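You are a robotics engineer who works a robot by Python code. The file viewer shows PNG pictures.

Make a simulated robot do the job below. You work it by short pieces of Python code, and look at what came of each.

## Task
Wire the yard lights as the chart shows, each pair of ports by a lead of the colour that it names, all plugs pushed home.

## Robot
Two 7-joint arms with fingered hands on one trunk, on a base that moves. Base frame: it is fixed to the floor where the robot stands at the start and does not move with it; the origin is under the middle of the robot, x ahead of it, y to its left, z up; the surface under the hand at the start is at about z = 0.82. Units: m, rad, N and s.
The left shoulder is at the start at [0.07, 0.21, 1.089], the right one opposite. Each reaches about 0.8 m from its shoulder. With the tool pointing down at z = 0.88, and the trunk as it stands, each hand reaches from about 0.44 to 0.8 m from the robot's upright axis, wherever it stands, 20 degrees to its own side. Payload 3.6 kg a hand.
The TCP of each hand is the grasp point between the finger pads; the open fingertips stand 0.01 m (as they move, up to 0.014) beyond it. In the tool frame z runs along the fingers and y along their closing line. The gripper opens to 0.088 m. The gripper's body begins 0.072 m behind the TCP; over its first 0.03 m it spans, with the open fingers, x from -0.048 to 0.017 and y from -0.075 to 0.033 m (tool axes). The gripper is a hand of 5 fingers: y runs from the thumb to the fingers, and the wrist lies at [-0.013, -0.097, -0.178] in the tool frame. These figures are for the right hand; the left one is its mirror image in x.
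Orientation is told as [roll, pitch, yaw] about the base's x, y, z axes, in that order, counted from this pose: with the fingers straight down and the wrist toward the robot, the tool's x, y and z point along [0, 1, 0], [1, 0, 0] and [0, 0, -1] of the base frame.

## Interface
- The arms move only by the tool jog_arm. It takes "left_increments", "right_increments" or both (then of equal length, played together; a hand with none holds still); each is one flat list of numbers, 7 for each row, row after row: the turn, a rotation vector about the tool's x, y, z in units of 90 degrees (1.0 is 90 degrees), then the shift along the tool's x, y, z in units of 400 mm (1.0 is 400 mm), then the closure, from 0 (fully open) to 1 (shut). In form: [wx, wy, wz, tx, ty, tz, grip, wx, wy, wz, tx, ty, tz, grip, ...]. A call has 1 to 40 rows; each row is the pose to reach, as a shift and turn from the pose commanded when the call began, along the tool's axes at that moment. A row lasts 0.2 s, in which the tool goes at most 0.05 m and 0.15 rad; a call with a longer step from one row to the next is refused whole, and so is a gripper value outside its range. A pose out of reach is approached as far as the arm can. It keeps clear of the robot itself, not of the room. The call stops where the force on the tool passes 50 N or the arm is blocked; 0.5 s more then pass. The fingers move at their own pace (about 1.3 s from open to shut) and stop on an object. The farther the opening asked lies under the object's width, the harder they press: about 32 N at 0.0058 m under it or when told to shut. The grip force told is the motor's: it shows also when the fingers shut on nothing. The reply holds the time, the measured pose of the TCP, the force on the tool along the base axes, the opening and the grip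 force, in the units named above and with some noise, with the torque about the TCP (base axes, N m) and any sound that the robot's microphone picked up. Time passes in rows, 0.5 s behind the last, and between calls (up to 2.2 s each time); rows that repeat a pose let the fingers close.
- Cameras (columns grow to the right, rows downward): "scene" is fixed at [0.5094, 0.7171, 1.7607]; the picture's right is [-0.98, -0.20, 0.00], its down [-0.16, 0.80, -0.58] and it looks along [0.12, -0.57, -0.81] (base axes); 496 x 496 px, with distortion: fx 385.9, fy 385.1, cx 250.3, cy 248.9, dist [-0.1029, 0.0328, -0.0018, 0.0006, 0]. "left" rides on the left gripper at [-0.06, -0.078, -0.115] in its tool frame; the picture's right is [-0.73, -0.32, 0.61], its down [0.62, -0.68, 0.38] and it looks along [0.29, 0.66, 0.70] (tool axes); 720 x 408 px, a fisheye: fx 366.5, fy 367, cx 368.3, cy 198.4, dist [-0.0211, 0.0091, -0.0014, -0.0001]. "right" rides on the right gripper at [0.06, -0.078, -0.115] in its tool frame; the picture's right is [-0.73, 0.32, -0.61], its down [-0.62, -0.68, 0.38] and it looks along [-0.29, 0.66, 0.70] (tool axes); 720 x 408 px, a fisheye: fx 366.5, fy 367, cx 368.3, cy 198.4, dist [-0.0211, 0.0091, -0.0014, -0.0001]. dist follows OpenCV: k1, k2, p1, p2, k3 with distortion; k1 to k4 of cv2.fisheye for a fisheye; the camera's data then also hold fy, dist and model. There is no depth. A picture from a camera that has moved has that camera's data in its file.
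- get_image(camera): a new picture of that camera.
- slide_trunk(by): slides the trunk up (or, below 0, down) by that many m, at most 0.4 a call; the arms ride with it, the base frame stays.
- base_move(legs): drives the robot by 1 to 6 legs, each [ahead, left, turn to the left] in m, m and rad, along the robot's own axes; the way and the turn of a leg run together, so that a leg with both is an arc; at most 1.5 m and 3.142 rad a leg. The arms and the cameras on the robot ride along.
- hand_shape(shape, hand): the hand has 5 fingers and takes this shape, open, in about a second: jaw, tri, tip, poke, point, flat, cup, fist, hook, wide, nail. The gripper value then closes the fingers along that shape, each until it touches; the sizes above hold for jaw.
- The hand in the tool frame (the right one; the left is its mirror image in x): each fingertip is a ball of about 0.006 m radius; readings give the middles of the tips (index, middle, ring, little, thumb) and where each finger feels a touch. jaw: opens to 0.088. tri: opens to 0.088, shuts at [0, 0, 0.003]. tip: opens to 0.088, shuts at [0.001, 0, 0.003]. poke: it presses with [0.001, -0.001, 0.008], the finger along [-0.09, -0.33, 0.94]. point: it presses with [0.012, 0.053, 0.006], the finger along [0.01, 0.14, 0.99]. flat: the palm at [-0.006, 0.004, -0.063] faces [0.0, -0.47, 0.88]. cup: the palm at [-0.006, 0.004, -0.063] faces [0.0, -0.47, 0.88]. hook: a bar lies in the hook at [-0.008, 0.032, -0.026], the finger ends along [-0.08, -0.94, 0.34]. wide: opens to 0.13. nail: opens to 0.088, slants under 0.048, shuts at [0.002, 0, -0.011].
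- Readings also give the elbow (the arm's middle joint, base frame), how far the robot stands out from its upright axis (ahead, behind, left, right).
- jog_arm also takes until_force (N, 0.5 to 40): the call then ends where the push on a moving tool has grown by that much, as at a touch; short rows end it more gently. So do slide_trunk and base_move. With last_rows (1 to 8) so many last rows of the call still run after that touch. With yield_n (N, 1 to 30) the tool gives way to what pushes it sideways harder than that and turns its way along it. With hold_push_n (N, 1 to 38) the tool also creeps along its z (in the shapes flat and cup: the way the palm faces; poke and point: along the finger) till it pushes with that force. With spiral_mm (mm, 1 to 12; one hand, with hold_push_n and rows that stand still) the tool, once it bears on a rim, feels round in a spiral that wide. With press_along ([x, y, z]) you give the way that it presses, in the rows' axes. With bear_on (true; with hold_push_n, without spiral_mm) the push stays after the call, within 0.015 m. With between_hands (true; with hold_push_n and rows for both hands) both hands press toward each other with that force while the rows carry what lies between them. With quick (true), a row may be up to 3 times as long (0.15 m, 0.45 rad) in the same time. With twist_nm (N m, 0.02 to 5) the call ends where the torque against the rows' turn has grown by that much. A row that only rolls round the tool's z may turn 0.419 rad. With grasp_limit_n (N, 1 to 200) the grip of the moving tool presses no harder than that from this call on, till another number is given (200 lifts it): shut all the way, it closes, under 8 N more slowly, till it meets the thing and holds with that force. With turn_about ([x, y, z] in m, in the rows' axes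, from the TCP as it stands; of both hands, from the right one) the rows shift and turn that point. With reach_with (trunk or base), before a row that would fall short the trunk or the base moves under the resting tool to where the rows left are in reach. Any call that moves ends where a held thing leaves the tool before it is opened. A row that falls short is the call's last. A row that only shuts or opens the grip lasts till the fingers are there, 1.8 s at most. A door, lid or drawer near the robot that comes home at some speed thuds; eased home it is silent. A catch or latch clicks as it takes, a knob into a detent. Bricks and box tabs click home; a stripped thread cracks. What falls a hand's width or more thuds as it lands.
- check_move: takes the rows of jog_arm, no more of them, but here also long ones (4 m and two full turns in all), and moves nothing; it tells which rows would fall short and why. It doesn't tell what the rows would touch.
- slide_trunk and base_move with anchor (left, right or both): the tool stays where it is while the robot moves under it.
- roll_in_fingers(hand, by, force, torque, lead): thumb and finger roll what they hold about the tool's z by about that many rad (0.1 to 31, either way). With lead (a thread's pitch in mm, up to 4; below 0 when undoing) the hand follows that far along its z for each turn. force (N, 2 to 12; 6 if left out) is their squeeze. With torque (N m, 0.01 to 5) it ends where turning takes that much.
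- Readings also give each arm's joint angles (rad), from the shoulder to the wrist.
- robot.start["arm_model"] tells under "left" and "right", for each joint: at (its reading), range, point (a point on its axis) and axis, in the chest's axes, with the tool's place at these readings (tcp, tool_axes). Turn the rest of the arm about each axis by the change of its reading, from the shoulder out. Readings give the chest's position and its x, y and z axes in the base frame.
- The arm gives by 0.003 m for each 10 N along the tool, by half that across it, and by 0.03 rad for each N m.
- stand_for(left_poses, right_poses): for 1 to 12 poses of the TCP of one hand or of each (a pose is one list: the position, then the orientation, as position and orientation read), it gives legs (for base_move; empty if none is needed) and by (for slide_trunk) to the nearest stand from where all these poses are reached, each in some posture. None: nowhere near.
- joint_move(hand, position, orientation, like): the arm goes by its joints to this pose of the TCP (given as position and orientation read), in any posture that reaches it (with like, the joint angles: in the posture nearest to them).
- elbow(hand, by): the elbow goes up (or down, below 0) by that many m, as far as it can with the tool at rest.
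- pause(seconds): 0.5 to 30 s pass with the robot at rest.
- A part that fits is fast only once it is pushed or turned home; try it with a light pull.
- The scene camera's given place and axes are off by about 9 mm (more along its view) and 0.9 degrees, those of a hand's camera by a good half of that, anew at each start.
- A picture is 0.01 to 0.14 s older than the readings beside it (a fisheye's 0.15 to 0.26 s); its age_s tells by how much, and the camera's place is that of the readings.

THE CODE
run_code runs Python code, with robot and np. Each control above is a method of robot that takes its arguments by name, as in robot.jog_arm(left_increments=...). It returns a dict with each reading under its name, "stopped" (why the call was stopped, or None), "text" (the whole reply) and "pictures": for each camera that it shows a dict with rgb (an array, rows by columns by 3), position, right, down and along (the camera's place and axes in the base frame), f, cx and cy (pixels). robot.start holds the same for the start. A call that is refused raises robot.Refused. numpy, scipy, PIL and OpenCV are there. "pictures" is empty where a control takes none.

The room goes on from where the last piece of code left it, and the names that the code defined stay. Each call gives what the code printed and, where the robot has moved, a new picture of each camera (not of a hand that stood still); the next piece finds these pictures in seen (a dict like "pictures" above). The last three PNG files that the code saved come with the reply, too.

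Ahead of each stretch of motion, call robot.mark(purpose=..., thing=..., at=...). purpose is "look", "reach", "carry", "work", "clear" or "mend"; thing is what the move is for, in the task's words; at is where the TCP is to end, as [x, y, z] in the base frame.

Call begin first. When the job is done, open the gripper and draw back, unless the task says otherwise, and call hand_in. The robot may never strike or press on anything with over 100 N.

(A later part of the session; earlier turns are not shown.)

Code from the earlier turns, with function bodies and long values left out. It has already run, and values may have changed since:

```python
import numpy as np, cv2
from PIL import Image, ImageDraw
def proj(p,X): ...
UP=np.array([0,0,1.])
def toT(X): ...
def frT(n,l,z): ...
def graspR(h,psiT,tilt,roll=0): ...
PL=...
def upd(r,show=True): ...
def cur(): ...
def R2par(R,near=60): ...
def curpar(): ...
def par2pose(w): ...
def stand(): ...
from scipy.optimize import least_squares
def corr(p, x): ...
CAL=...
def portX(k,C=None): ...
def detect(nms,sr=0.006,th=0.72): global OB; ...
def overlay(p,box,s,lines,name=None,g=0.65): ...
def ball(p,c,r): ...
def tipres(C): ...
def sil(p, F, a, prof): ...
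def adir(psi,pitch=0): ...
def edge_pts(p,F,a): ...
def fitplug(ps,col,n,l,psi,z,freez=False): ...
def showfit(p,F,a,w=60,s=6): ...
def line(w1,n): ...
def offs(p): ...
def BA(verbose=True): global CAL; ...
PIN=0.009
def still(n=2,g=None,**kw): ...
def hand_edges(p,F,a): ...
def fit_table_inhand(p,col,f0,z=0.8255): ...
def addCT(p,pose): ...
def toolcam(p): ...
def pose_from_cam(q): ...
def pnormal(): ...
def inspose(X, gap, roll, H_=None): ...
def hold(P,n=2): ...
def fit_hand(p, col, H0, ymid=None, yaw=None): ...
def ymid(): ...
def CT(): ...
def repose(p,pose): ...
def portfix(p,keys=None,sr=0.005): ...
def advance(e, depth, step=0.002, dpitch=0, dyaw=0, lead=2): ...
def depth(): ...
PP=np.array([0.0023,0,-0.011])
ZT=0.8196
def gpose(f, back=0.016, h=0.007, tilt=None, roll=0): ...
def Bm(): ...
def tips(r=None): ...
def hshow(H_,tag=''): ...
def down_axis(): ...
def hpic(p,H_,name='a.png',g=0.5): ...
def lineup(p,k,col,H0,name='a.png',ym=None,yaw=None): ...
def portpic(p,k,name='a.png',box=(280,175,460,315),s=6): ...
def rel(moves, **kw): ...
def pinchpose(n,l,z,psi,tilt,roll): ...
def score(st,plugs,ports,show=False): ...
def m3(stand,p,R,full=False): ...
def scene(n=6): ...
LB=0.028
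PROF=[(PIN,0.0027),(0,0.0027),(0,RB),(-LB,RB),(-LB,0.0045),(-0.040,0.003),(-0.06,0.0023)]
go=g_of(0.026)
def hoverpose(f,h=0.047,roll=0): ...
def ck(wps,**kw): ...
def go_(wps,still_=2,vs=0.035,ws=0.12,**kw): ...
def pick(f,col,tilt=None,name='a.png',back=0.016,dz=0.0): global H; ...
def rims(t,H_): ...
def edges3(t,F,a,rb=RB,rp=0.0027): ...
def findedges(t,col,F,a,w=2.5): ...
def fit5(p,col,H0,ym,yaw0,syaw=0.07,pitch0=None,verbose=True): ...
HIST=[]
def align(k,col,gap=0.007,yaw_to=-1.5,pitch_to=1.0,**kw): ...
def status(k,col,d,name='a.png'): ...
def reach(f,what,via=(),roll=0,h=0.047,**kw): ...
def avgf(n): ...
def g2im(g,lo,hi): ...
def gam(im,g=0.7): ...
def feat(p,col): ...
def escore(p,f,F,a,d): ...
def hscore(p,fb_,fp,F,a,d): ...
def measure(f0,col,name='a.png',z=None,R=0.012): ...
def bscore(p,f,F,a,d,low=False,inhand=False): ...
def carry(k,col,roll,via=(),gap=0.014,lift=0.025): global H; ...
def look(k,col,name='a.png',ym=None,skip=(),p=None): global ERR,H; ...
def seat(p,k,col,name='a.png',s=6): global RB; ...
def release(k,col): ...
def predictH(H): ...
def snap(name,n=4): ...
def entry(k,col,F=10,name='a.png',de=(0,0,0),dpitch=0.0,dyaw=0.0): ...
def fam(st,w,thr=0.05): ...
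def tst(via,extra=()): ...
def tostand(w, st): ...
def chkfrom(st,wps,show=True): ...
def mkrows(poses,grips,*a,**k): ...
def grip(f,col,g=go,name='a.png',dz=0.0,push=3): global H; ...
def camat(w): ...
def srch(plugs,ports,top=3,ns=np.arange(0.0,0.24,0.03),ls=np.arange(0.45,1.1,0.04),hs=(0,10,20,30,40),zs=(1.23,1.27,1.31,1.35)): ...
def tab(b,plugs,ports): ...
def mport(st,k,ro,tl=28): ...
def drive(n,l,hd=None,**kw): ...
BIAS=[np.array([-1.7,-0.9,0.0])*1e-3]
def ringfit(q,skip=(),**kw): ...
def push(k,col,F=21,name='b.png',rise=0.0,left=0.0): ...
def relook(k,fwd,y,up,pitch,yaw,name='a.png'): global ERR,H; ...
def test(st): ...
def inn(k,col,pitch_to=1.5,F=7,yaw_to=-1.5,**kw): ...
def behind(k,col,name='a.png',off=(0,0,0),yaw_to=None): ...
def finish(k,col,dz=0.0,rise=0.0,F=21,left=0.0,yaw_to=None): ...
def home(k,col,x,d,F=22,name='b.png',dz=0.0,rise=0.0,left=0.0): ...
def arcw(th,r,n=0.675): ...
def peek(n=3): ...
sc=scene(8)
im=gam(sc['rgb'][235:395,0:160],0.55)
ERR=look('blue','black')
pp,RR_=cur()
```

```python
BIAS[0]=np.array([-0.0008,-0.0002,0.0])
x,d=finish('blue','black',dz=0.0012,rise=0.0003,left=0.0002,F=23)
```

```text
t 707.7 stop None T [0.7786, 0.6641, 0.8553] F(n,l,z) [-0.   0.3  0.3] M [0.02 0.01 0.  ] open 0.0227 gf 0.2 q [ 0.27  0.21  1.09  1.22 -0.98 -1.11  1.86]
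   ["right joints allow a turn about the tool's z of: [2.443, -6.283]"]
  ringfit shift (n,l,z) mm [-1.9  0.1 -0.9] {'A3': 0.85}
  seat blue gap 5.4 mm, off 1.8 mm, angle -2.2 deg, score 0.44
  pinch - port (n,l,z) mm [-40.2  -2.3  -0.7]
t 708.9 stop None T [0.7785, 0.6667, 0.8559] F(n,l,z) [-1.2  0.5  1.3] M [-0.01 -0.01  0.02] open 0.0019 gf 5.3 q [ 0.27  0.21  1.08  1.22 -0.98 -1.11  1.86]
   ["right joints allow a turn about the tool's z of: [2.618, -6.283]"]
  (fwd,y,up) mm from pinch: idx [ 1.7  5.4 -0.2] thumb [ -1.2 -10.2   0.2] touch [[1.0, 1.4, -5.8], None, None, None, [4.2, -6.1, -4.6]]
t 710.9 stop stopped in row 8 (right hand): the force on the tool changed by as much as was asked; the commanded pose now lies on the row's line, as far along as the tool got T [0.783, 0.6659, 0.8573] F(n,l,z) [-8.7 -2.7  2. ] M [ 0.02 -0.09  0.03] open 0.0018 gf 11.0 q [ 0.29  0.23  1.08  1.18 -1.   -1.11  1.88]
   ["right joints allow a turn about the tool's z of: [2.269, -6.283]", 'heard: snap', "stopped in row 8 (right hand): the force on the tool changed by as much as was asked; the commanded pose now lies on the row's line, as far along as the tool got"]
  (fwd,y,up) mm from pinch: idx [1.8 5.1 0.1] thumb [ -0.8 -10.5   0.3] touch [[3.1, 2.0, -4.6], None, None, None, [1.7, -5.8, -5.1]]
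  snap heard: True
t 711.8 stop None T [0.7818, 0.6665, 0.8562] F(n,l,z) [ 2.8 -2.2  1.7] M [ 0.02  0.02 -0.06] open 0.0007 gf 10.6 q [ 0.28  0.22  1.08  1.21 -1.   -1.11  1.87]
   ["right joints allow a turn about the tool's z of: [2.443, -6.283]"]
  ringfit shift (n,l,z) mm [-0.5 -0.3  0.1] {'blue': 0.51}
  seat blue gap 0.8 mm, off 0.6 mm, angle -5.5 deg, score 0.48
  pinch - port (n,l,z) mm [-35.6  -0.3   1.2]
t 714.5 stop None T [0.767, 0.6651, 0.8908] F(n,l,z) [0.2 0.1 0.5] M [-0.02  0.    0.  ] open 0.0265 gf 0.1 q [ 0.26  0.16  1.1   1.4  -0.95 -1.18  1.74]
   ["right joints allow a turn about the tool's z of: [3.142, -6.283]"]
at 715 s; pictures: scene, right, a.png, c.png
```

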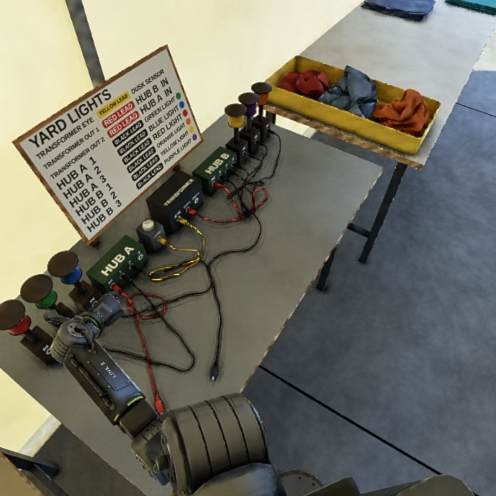

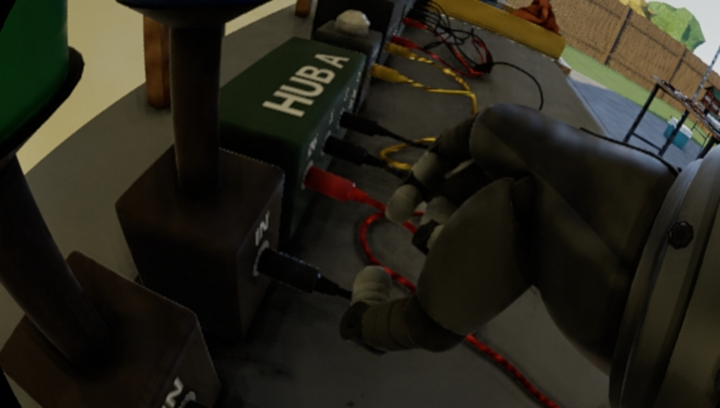

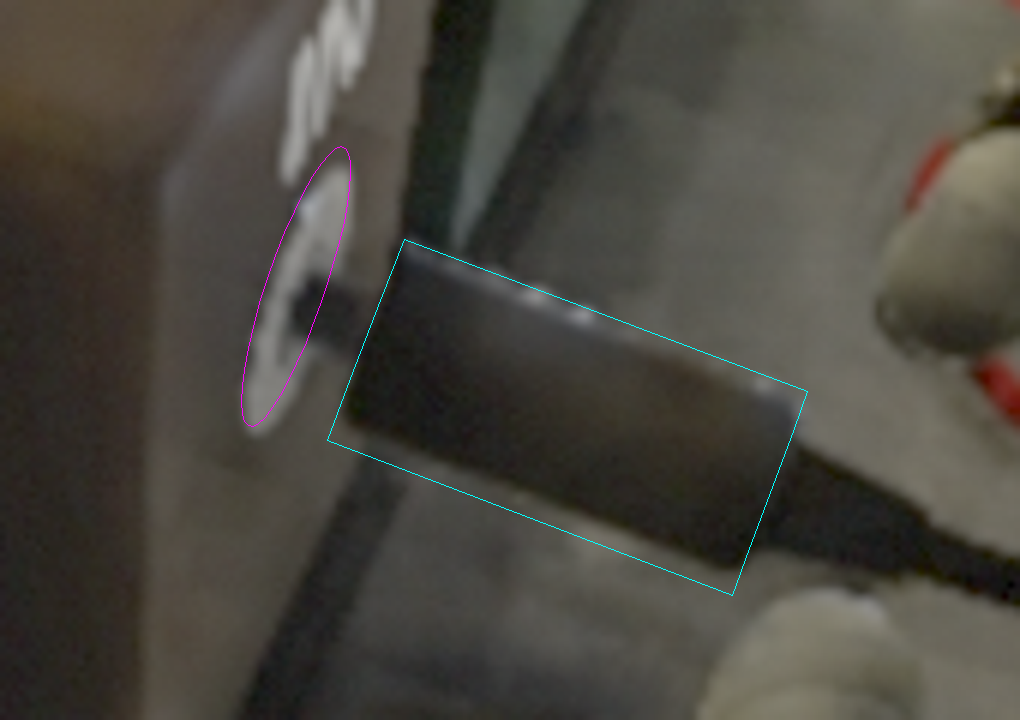

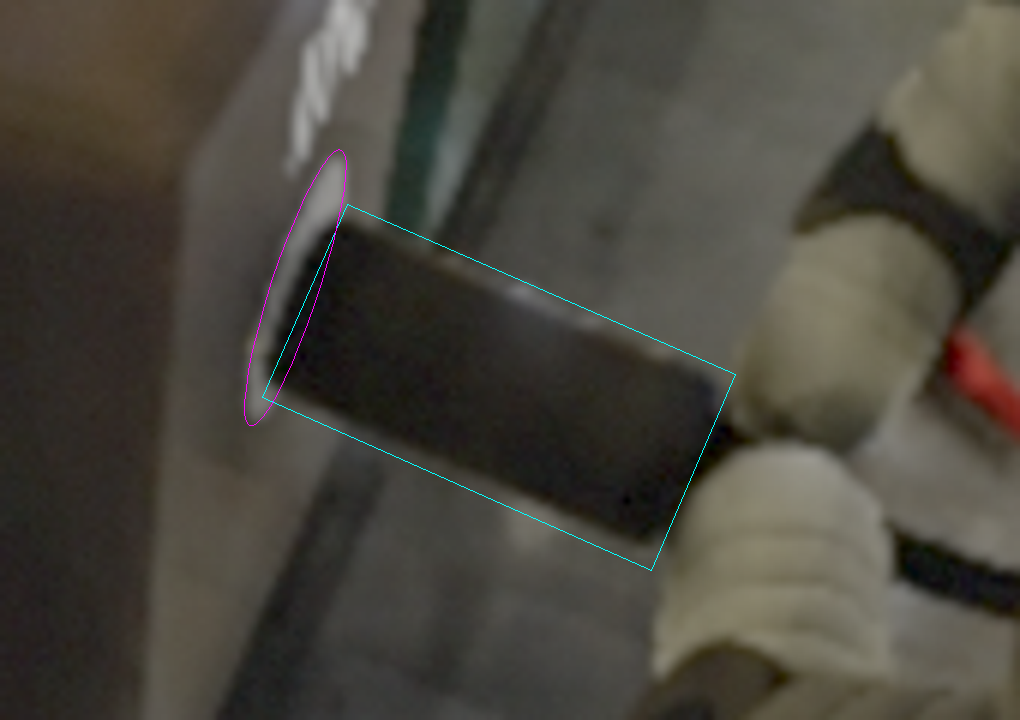

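```python
p=snap('last',16)
im=gam(p['rgb'][0:130,410:570],0.5)
Image.fromarray(im).resize((1120,910),Image.BICUBIC).save('a.png')
for ps in (-135,-90,-45,0,45,90,135): PL['T%d'%ps]=(0.66,0.155,ps)
PL['R1a']=(0.50,0.785,137);PL['K3b']=(0.458,0.652,95)
for st in [(0.15,0.40,40,1.30),(0.15,0.45,40,1.30),(0.12,0.5,40,1.31),(0.12,0.6,40,1.32),(0.2,0.35,30,1.3),(0.2,0.3,40,1.3),(0.15,0.3,20,1.3)]:
    score(st,['T-135','T-90','T-45','T0','T45','T90','T135','R1a','K3b'],{'A3':26,'o2':20},True)
```

```text
(0.15, 0.4, 40, 1.3) clear 0.240 {'T-135': -0.08, 'T-90': -0.14, 'T-45': -0.16, 'T0': 0.01, 'T45': 0.43, 'T90': 0.47, 'T135': 0.32, 'R1a': 0.65, 'K3b': 0.27, 'A3': 0.12, 'o2': 0.08}
(0.15, 0.45, 40, 1.3) clear 0.207 {'T-135': -0.12, 'T-90': 0.02, 'T-45': -0.08, 'T0': 0.09, 'T45': 0.46, 'T90': 0.44, 'T135': 0.27, 'R1a': 0.77, 'K3b': 0.38, 'A3': 0.16, 'o2': 0.12}
(0.12, 0.5, 40, 1.31) clear 0.198 {'T-135': -1.0, 'T-90': -0.01, 'T-45': 0.05, 'T0': 0.24, 'T45': 0.54, 'T90': 0.45, 'T135': -1.0, 'R1a': 0.81, 'K3b': 0.38, 'A3': 0.08, 'o2': 0.46}
(0.12, 0.6, 40, 1.32) clear 0.134 {'T-135': -1.0, 'T-90': -1.0, 'T-45': 0.58, 'T0': 0.5, 'T45': 0.65, 'T90': -1.0, 'T135': -1.0, 'R1a': 0.61, 'K3b': 0.28, 'A3': 0.12, 'o2': 0.53}
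(0.2, 0.35, 30, 1.3) clear 0.231 {'T-135': -0.01, 'T-90': -0.21, 'T-45': -0.33, 'T0': -0.13, 'T45': 0.31, 'T90': 0.5, 'T135': 0.45, 'R1a': -1.0, 'K3b': -1.0, 'A3': 0.04, 'o2': 0.09}
(0.2, 0.3, 40, 1.3) clear 0.284 {'T-135': 0.12, 'T-90': -0.11, 'T-45': -0.32, 'T0': -0.27, 'T45': 0.27, 'T90': 0.4, 'T135': 0.37, 'R1a': -1.0, 'K3b': -1.0, 'A3': 0.06, 'o2': 0.08}
(0.15, 0.3, 20, 1.3) clear 0.297 {'T-135': -1.0, 'T-90': -0.34, 'T-45': -0.4, 'T0': -0.23, 'T45': 0.4, 'T90': 0.61, 'T135': 0.74, 'R1a': -1.0, 'K3b': -1.0, 'A3': -1.0, 'o2': 0.0}
at 715 s; pictures: a.png
```

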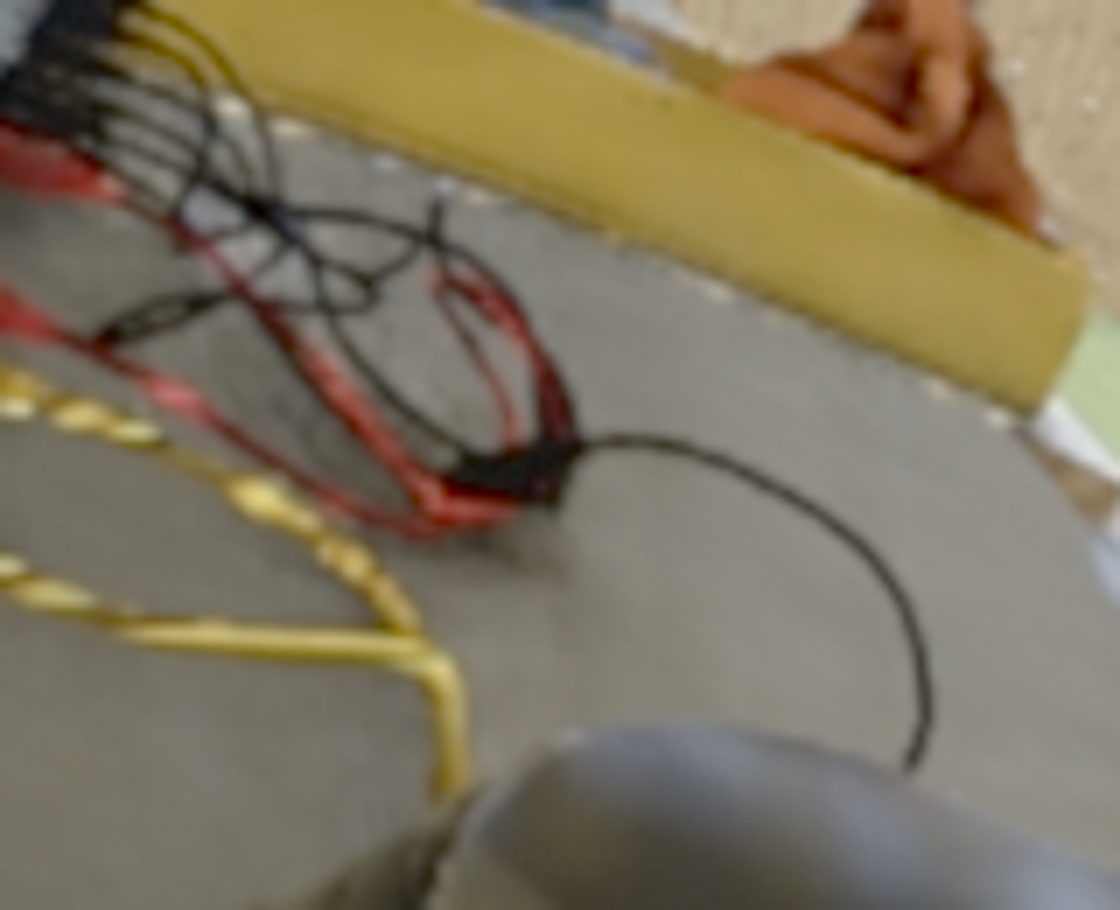

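```python
import time;t0=time.time()
srch(['T-45','T0','T45','R1a'],{'A3':26,'o2':20},top=6,ns=np.arange(0.03,0.19,0.03),ls=np.arange(0.44,0.68,0.04),hs=(35,45,55,65),zs=(1.29,1.32,1.35));print(time.time()-t0)
```

```text
(0.18, 0.6, 55.0, 1.35) clear 0.082 {'T-45': 0.57, 'T0': 0.56, 'T45': 0.48, 'R1a': 0.49, 'A3': 0.45, 'o2': 0.8}
(0.03, 0.52, 55.0, 1.29) clear 0.233 {'T-45': 0.41, 'T0': 0.58, 'T45': 0.62, 'R1a': 0.73, 'A3': 0.47, 'o2': 0.44}
(0.03, 0.48, 55.0, 1.32) clear 0.266 {'T-45': 0.43, 'T0': 0.54, 'T45': 0.62, 'R1a': 0.92, 'A3': 0.46, 'o2': 0.41}
(0.06, 0.56, 55.0, 1.32) clear 0.183 {'T-45': 0.41, 'T0': 0.59, 'T45': 0.64, 'R1a': 0.67, 'A3': 0.46, 'o2': 0.39}
(0.12, 0.56, 65.0, 1.35) clear 0.126 {'T-45': 0.38, 'T0': 0.7, 'T45': 0.47, 'R1a': 0.57, 'A3': 0.49, 'o2': 0.57}
(0.12, 0.6, 55.0, 1.35) clear 0.116 {'T-45': 0.4, 'T0': 0.72, 'T45': 0.43, 'R1a': 0.58, 'A3': 0.36, 'o2': 0.51}

2.1005876064300537
at 715 s; pictures: none, as the robot has not moved
```

```python
S3=(0.06,0.52,55,1.314)
score(S3,['T-90','T-45','T0','T45','T90','R1a','K3b'],{'A3':26,'o2':20},True)
robot.mark(purpose='mend',thing='black lead plug caught in a loop',at=frT(0.60,0.16,0.885).tolist())
go_([np.r_[0.72,0.655,0.91,-2,29,-4,go],np.r_[0.61,0.60,0.92,0,30,0,go]],still_=0)
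r=drive(*S3[:3]);BIAS[0]=np.zeros(3)
TILT=28
w=hoverpose(np.array([0.665,0.16,0.]),h=0.075);print(w,curpar())
go_([w])
p1=snap('last',16);q1=corr(p1,CAL['mount']['R'])
u,v=proj(q1,frT(0.665,0.155,0.835))[0];print(u,v)
overlay(q1,(u-110,v-90,u+110,v+90),5,[],'a.png',0.5)
```

```text
(0.06, 0.52, 55, 1.314) clear 0.216 {'T-90': -1.0, 'T-45': 0.41, 'T0': 0.54, 'T45': 0.58, 'T90': -0.06, 'R1a': 0.72, 'K3b': 0.32, 'A3': 0.14, 'o2': 0.48}
t 717.3 stop None T [0.6093, 0.5996, 0.9167] F(n,l,z) [0.1 1.  0. ] M [-0.01 -0.01  0.01] open 0.0264 gf 0.0 q [-0.38 -0.07  1.11  2.06 -0.31 -1.3   1.67]
   ["right joints allow a turn about the tool's z of: [3.665, -4.712]"]
t 720.1 stop None T [0.6122, 0.2556, 0.917] F(n,l,z) [ 0.3 -0.3 -0.1] M [ 0.   -0.01  0.  ] open 0.0264 gf 0.2 q [-0.38 -0.07  1.11  2.06 -0.31 -1.3   1.67]
[-0.299 -0.204  0.034] [0.2518, 0.4704, 0.588] [ 0.066  0.527 54.69   1.313]
[ 0.617  0.168  0.884  0.    28.     0.     0.705] [ 0.612  0.256  0.917  1.508 29.966  0.115  0.705]
t 721.5 stop None T [0.6161, 0.1687, 0.8849] F(n,l,z) [ 0.2  0.2 -0.3] M [0.02 0.04 0.  ] open 0.0264 gf 0.1 q [-0.5   0.06  1.2   1.79 -0.14 -1.14  1.7 ]
   ["right joints allow a turn about the tool's z of: [0.349, -6.109]"]
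281.06101795790613 246.51041782011475
at 722 s; pictures: scene, right, left, a.png
```

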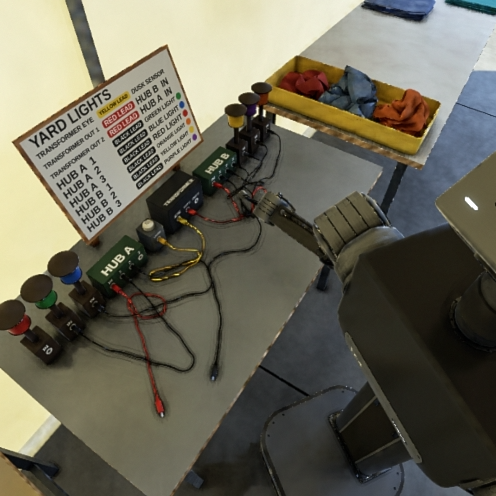

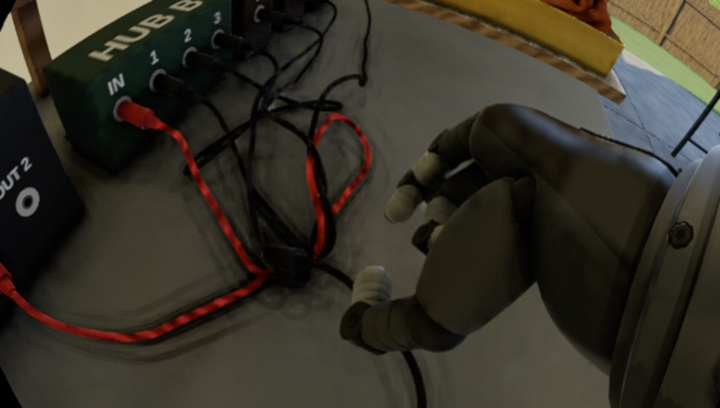

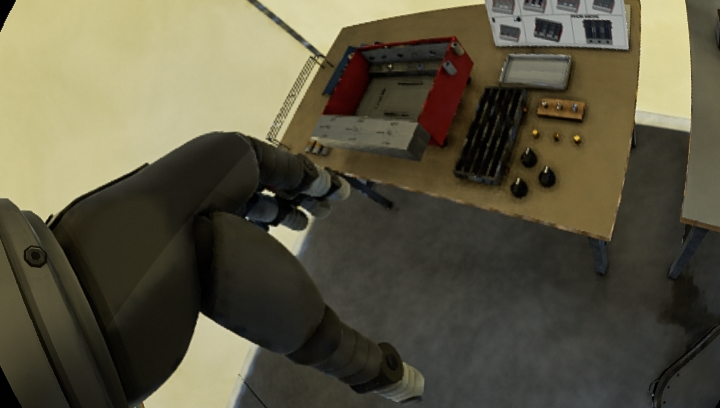

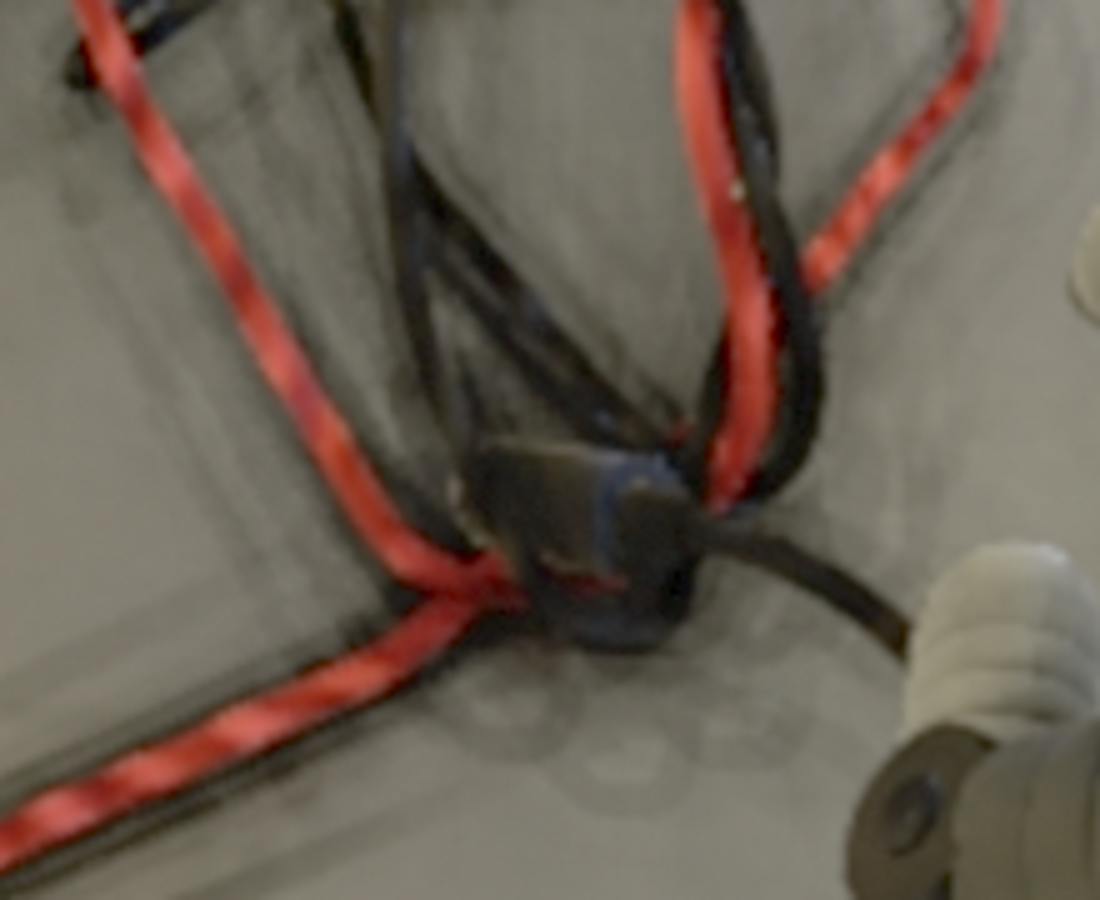

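```python
import cv2
p1=snap('last',40);q1=corr(p1,CAL['mount']['R'])
def enh(p,box,s,name,lo=8,hi=75,g=0.7):
    im=np.asarray(p['rgb'],float)[box[1]:box[3],box[0]:box[2]]
    im=np.clip((im-lo)/(hi-lo),0,1)**g*255
    im=cv2.resize(im.astype(np.float32),None,fx=s,fy=s,interpolation=cv2.INTER_CUBIC)
    Image.fromarray(np.clip(im,0,255).astype(np.uint8)).save(name)
print(np.asarray(p1['rgb'])[255:270,270:300].mean((0,1)),np.asarray(p1['rgb'])[300:320,270:300].mean((0,1)),np.asarray(p1['rgb']).dtype)
enh(p1,(235,205,345,305),10,'a.png',lo=5,hi=50)
enh(p1,(130,40,390,310),4,'b.png',lo=5,hi=75)
```

```text
[7.409 6.013 4.481] [56.571 53.09  43.075] float32
at 722 s; pictures: a.png, b.png
```

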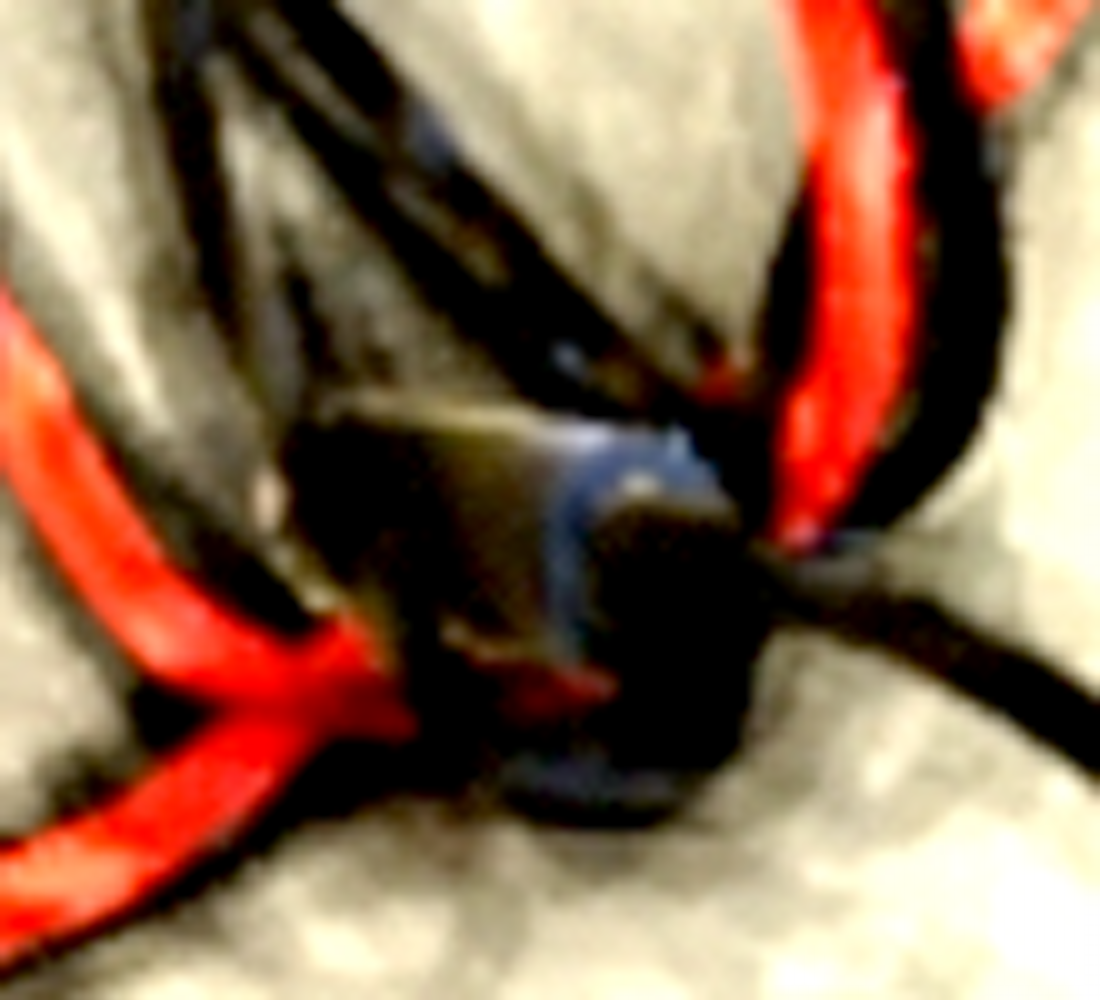

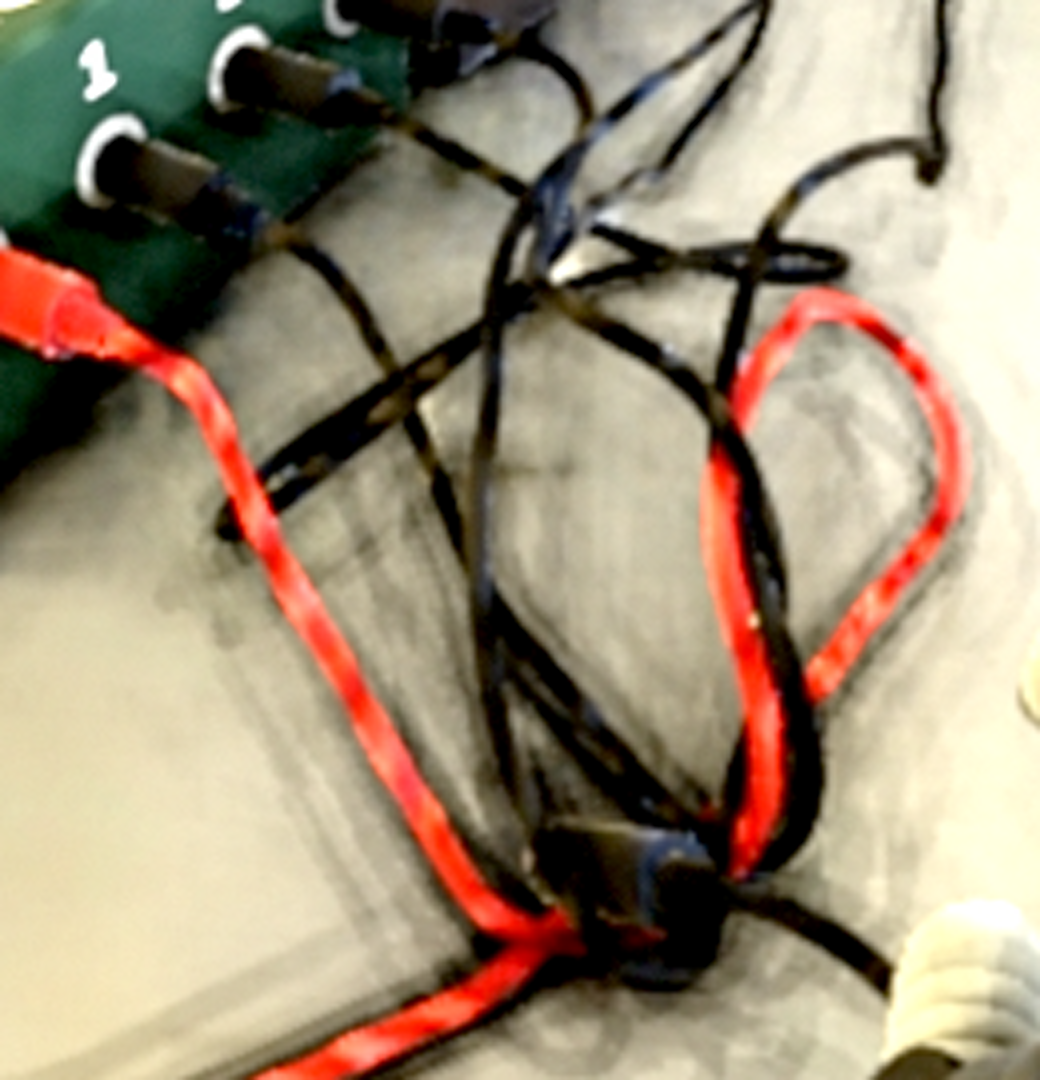

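```python
enh(p1,(245,220,335,300),12,'a.png',lo=0,hi=28,g=0.6)
sc=scene(24)
enh(sc,(225,190,275,235),22,'b.png',lo=0,hi=130,g=0.7)
```

```text
at 722 s; pictures: a.png, b.png
```

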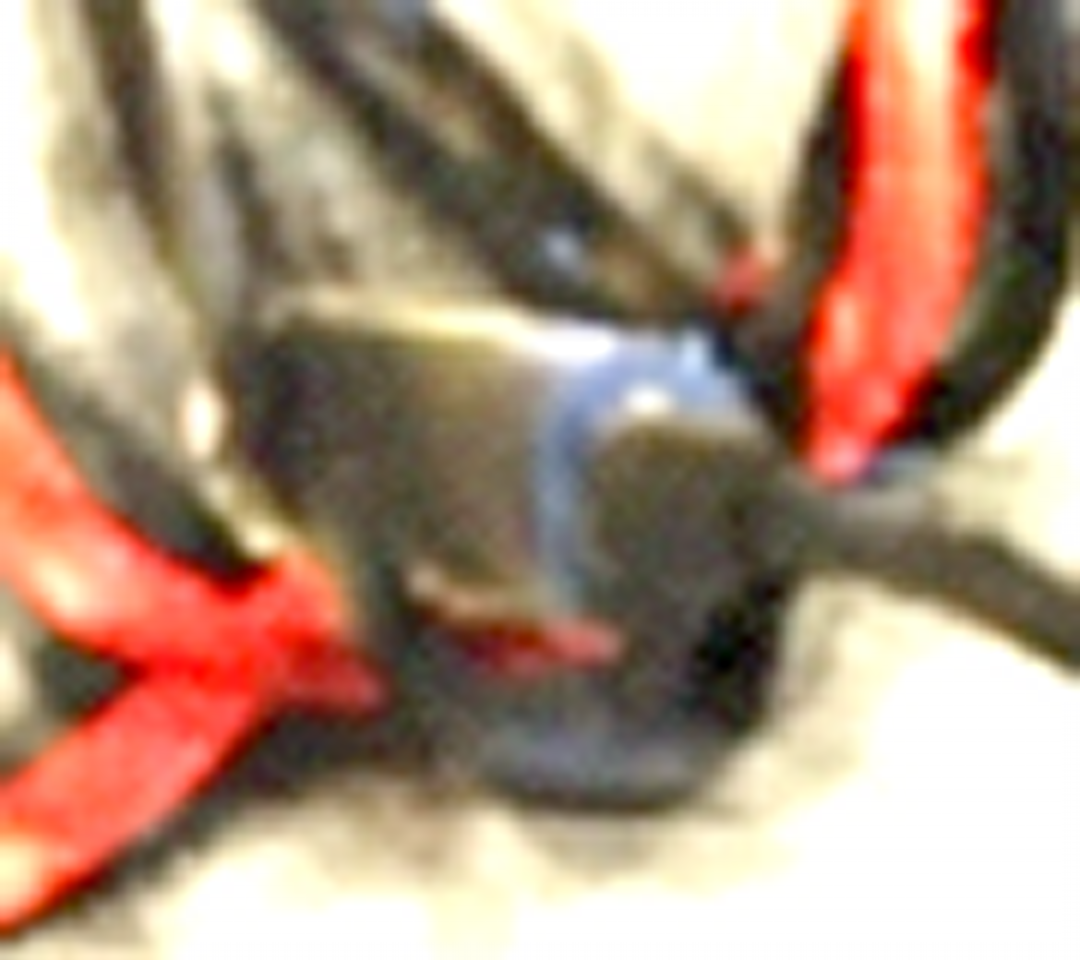

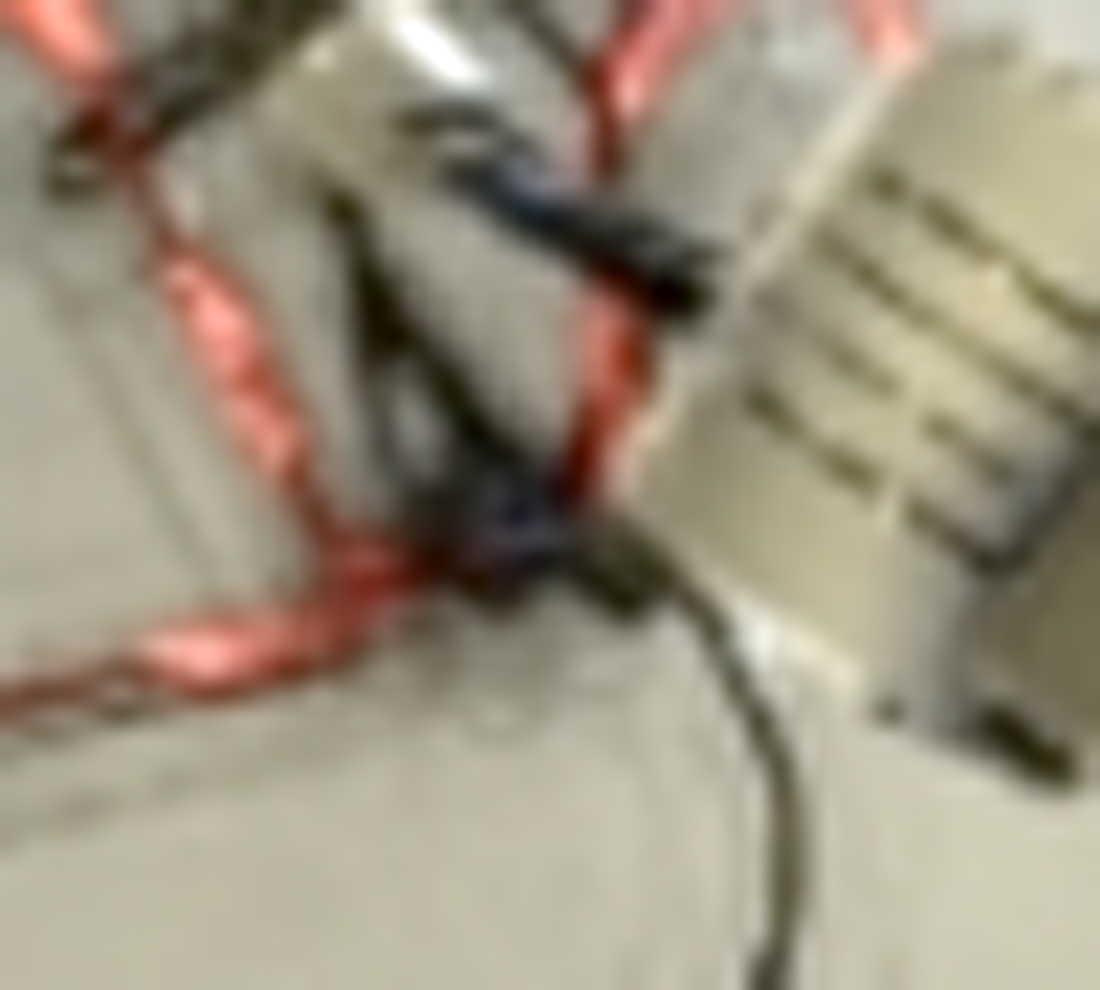

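```python
print(PROF,PIN,LB)
def px(a,b,o=(245,220),s=12): return np.array([o[0]+(a+0.5)/s-0.5,o[1]+(b+0.5)/s-0.5])
obs={'sh':px(650,487),'fr':px(305,440),'nk':px(790,520)}
def mdl(x):
    F=frT(*x[:3]);a=adir(x[3])*np.cos(np.radians(x[4]))+UP*np.sin(np.radians(x[4]));return F,a
def res(x):
    F,a=mdl(x);r=[]
    for k,d in (('fr',0),('sh',-LB),('nk',-LB-0.014)): r+=list((proj(q1,F+d*a)[0]-obs[k])/(1 if k=='sh' else 2))
    r.append(((F+PIN*a)[2]-ZT-0.003)/0.002);return r
s=least_squares(res,[0.67,0.15,0.83,-20,-35],x_scale=[.01,.01,.01,10,10]);print(s.x.round(4),np.round(s.fun,1))
F,a=mdl(s.x);XK=s.x
overlay(q1,(235,205,345,305),10,[(sil(q1,F,a,PROF),(0,255,255))],'a.png',0.4)
overlay(sc,(225,190,275,235),22,[(sil(sc,F,a,PROF),(0,255,255))],'b.png',0.6)
```

```text
[(0.009, 0.0027), (0, 0.0027), (0, 0.007), (-0.028, 0.007), (-0.028, 0.0045), (-0.04, 0.003), (-0.06, 0.0023)] 0.009 0.028
[  0.669   0.16    0.829 -17.702 -45.173] [ 0.8 -0.1 -1.1  0.1  1.4 -0.1 -0. ]
at 722 s; pictures: a.png, b.png
```

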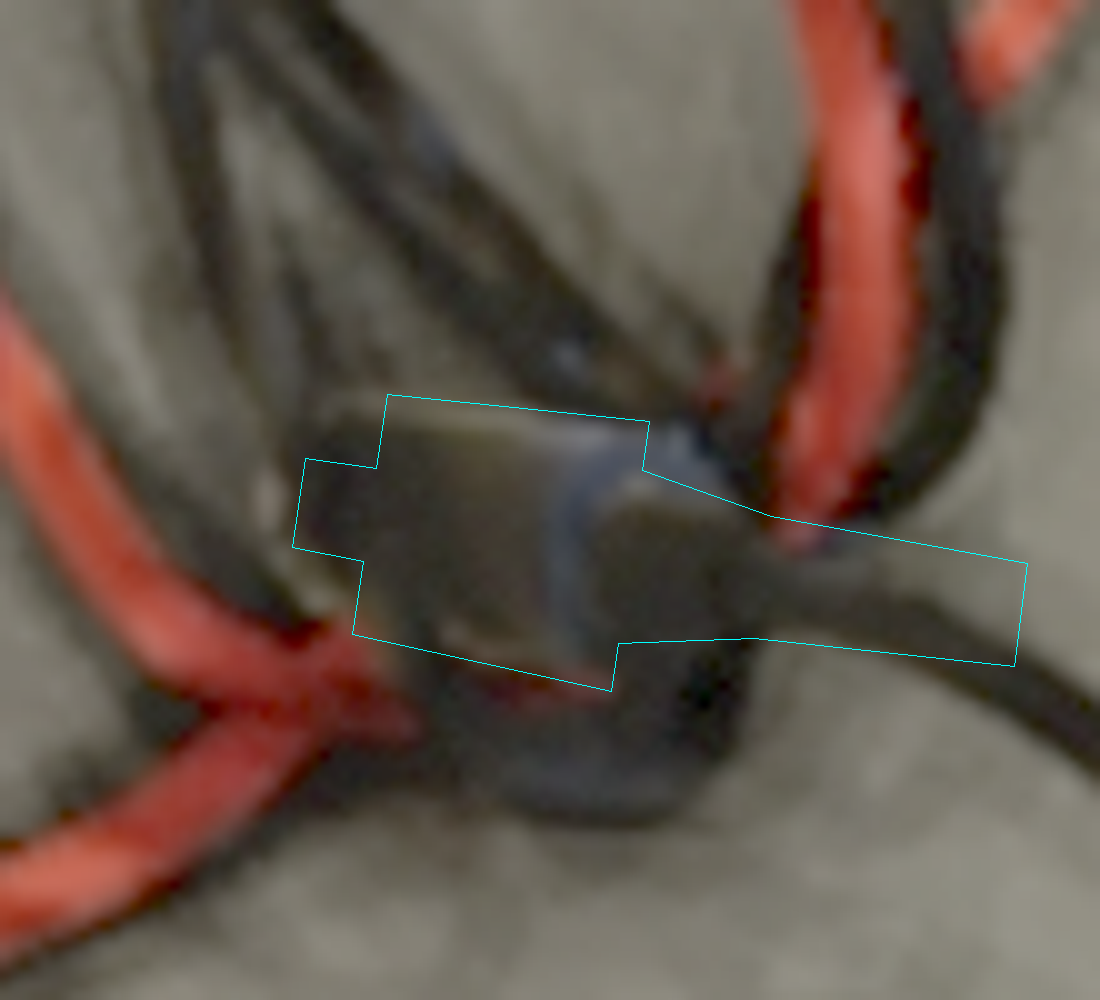

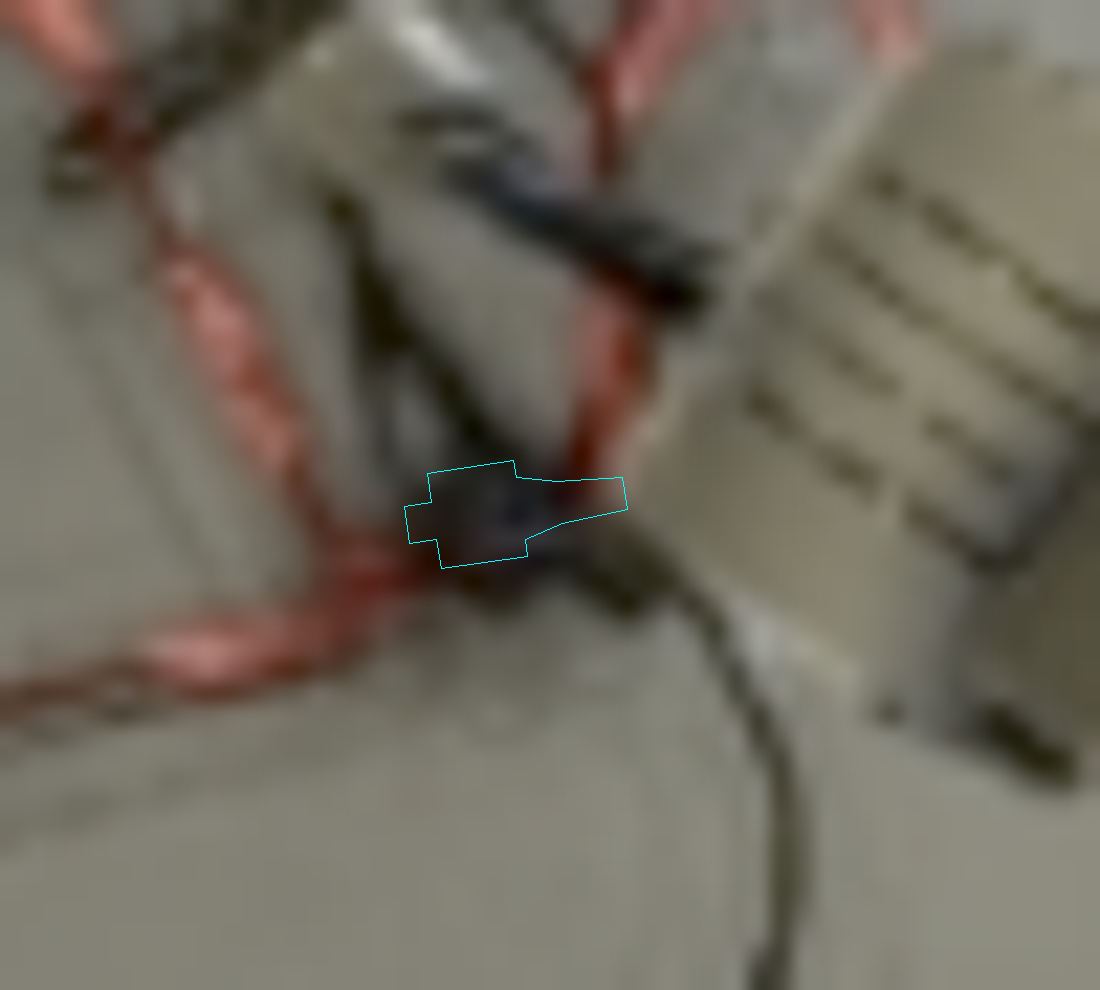

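```python
def gp3(x,back,up=0.0,side=0.0,tl=29,g=go):
    F,a=mdl(x);s=np.cross(UP,adir(x[3]));u=np.cross(a,s)
    R=graspR('right',x[3],tl+x[4],0);G=F-back*a+up*u+side*s
    return np.r_[toT(G-R@PP),x[3],tl+x[4],0,g]
for tl in (29,35,42):
    wh=gp3(XK,0.048,0.03,0.004,tl);wg=gp3(XK,0.021,0,-0.002,tl)
    print(tl,wh.round(3),m3(stand(),*par2pose(wh),full=True),m3(stand(),*par2pose(wg))); print(ck([wh,wg]) is not None)
```

```text
29 [  0.653   0.169   0.874 -17.702 -16.173   0.      0.705] (np.float64(0.30462787330340735), array([ 0.371,  1.523, -1.643,  0.971,  1.927, -1.109,  2.085])) 0.3670030306633354
True
35 [  0.654   0.169   0.874 -17.702 -10.173   0.      0.705] (np.float64(0.12811199625700853), array([ 0.594,  0.545,  1.872,  1.104, -1.385, -1.286,  1.079])) 0.47111511755268465
True
42 [  0.655   0.168   0.873 -17.702  -3.173   0.      0.705] (np.float64(0.23002288462389608), array([ 0.618,  0.479,  1.892,  1.231, -1.325, -1.184,  1.069])) 0.5615492064765952
True
at 722 s; pictures: scene
```

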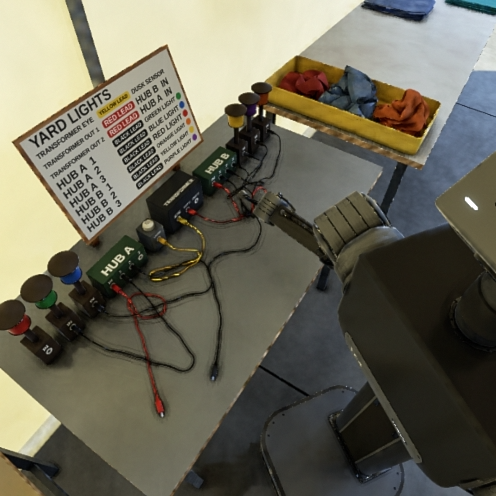

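```python
wh=gp3(XK,0.052,0.031,0.004,33)
go_([np.r_[0.635,0.17,0.888,-9,8,0,go],wh],vs=0.02,ws=0.1)
p2=snap('last',24);q2=corr(p2,CAL['mount']['R'])
F,a=mdl(XK);u,v=proj(q2,F-0.02*a)[0];print(u,v)
overlay(q2,(u-70,v-60,u+70,v+60),8,[(sil(q2,F,a,PROF),(0,255,255))],'a.png',0.4)
u=int(u);v=int(v);O2=(u-60,v-55)
enh(p2,(u-60,v-55,u+60,v+55),9,'b.png',lo=0,hi=45,g=0.6)
```

```text
t 724.8 stop None T [0.6528, 0.1703, 0.8772] F(n,l,z) [ 0.   0.2 -0.3] M [-0.01  0.02 -0.01] open 0.0264 gf 0.1 q [ 0.49  0.53  1.76  1.09 -1.24 -1.41  1.09]
   ["right joints allow a turn about the tool's z of: [0.349, -1.571]"]
316.40510326621404 250.74842597825807
at 725 s; pictures: scene, right, a.png, b.png
```

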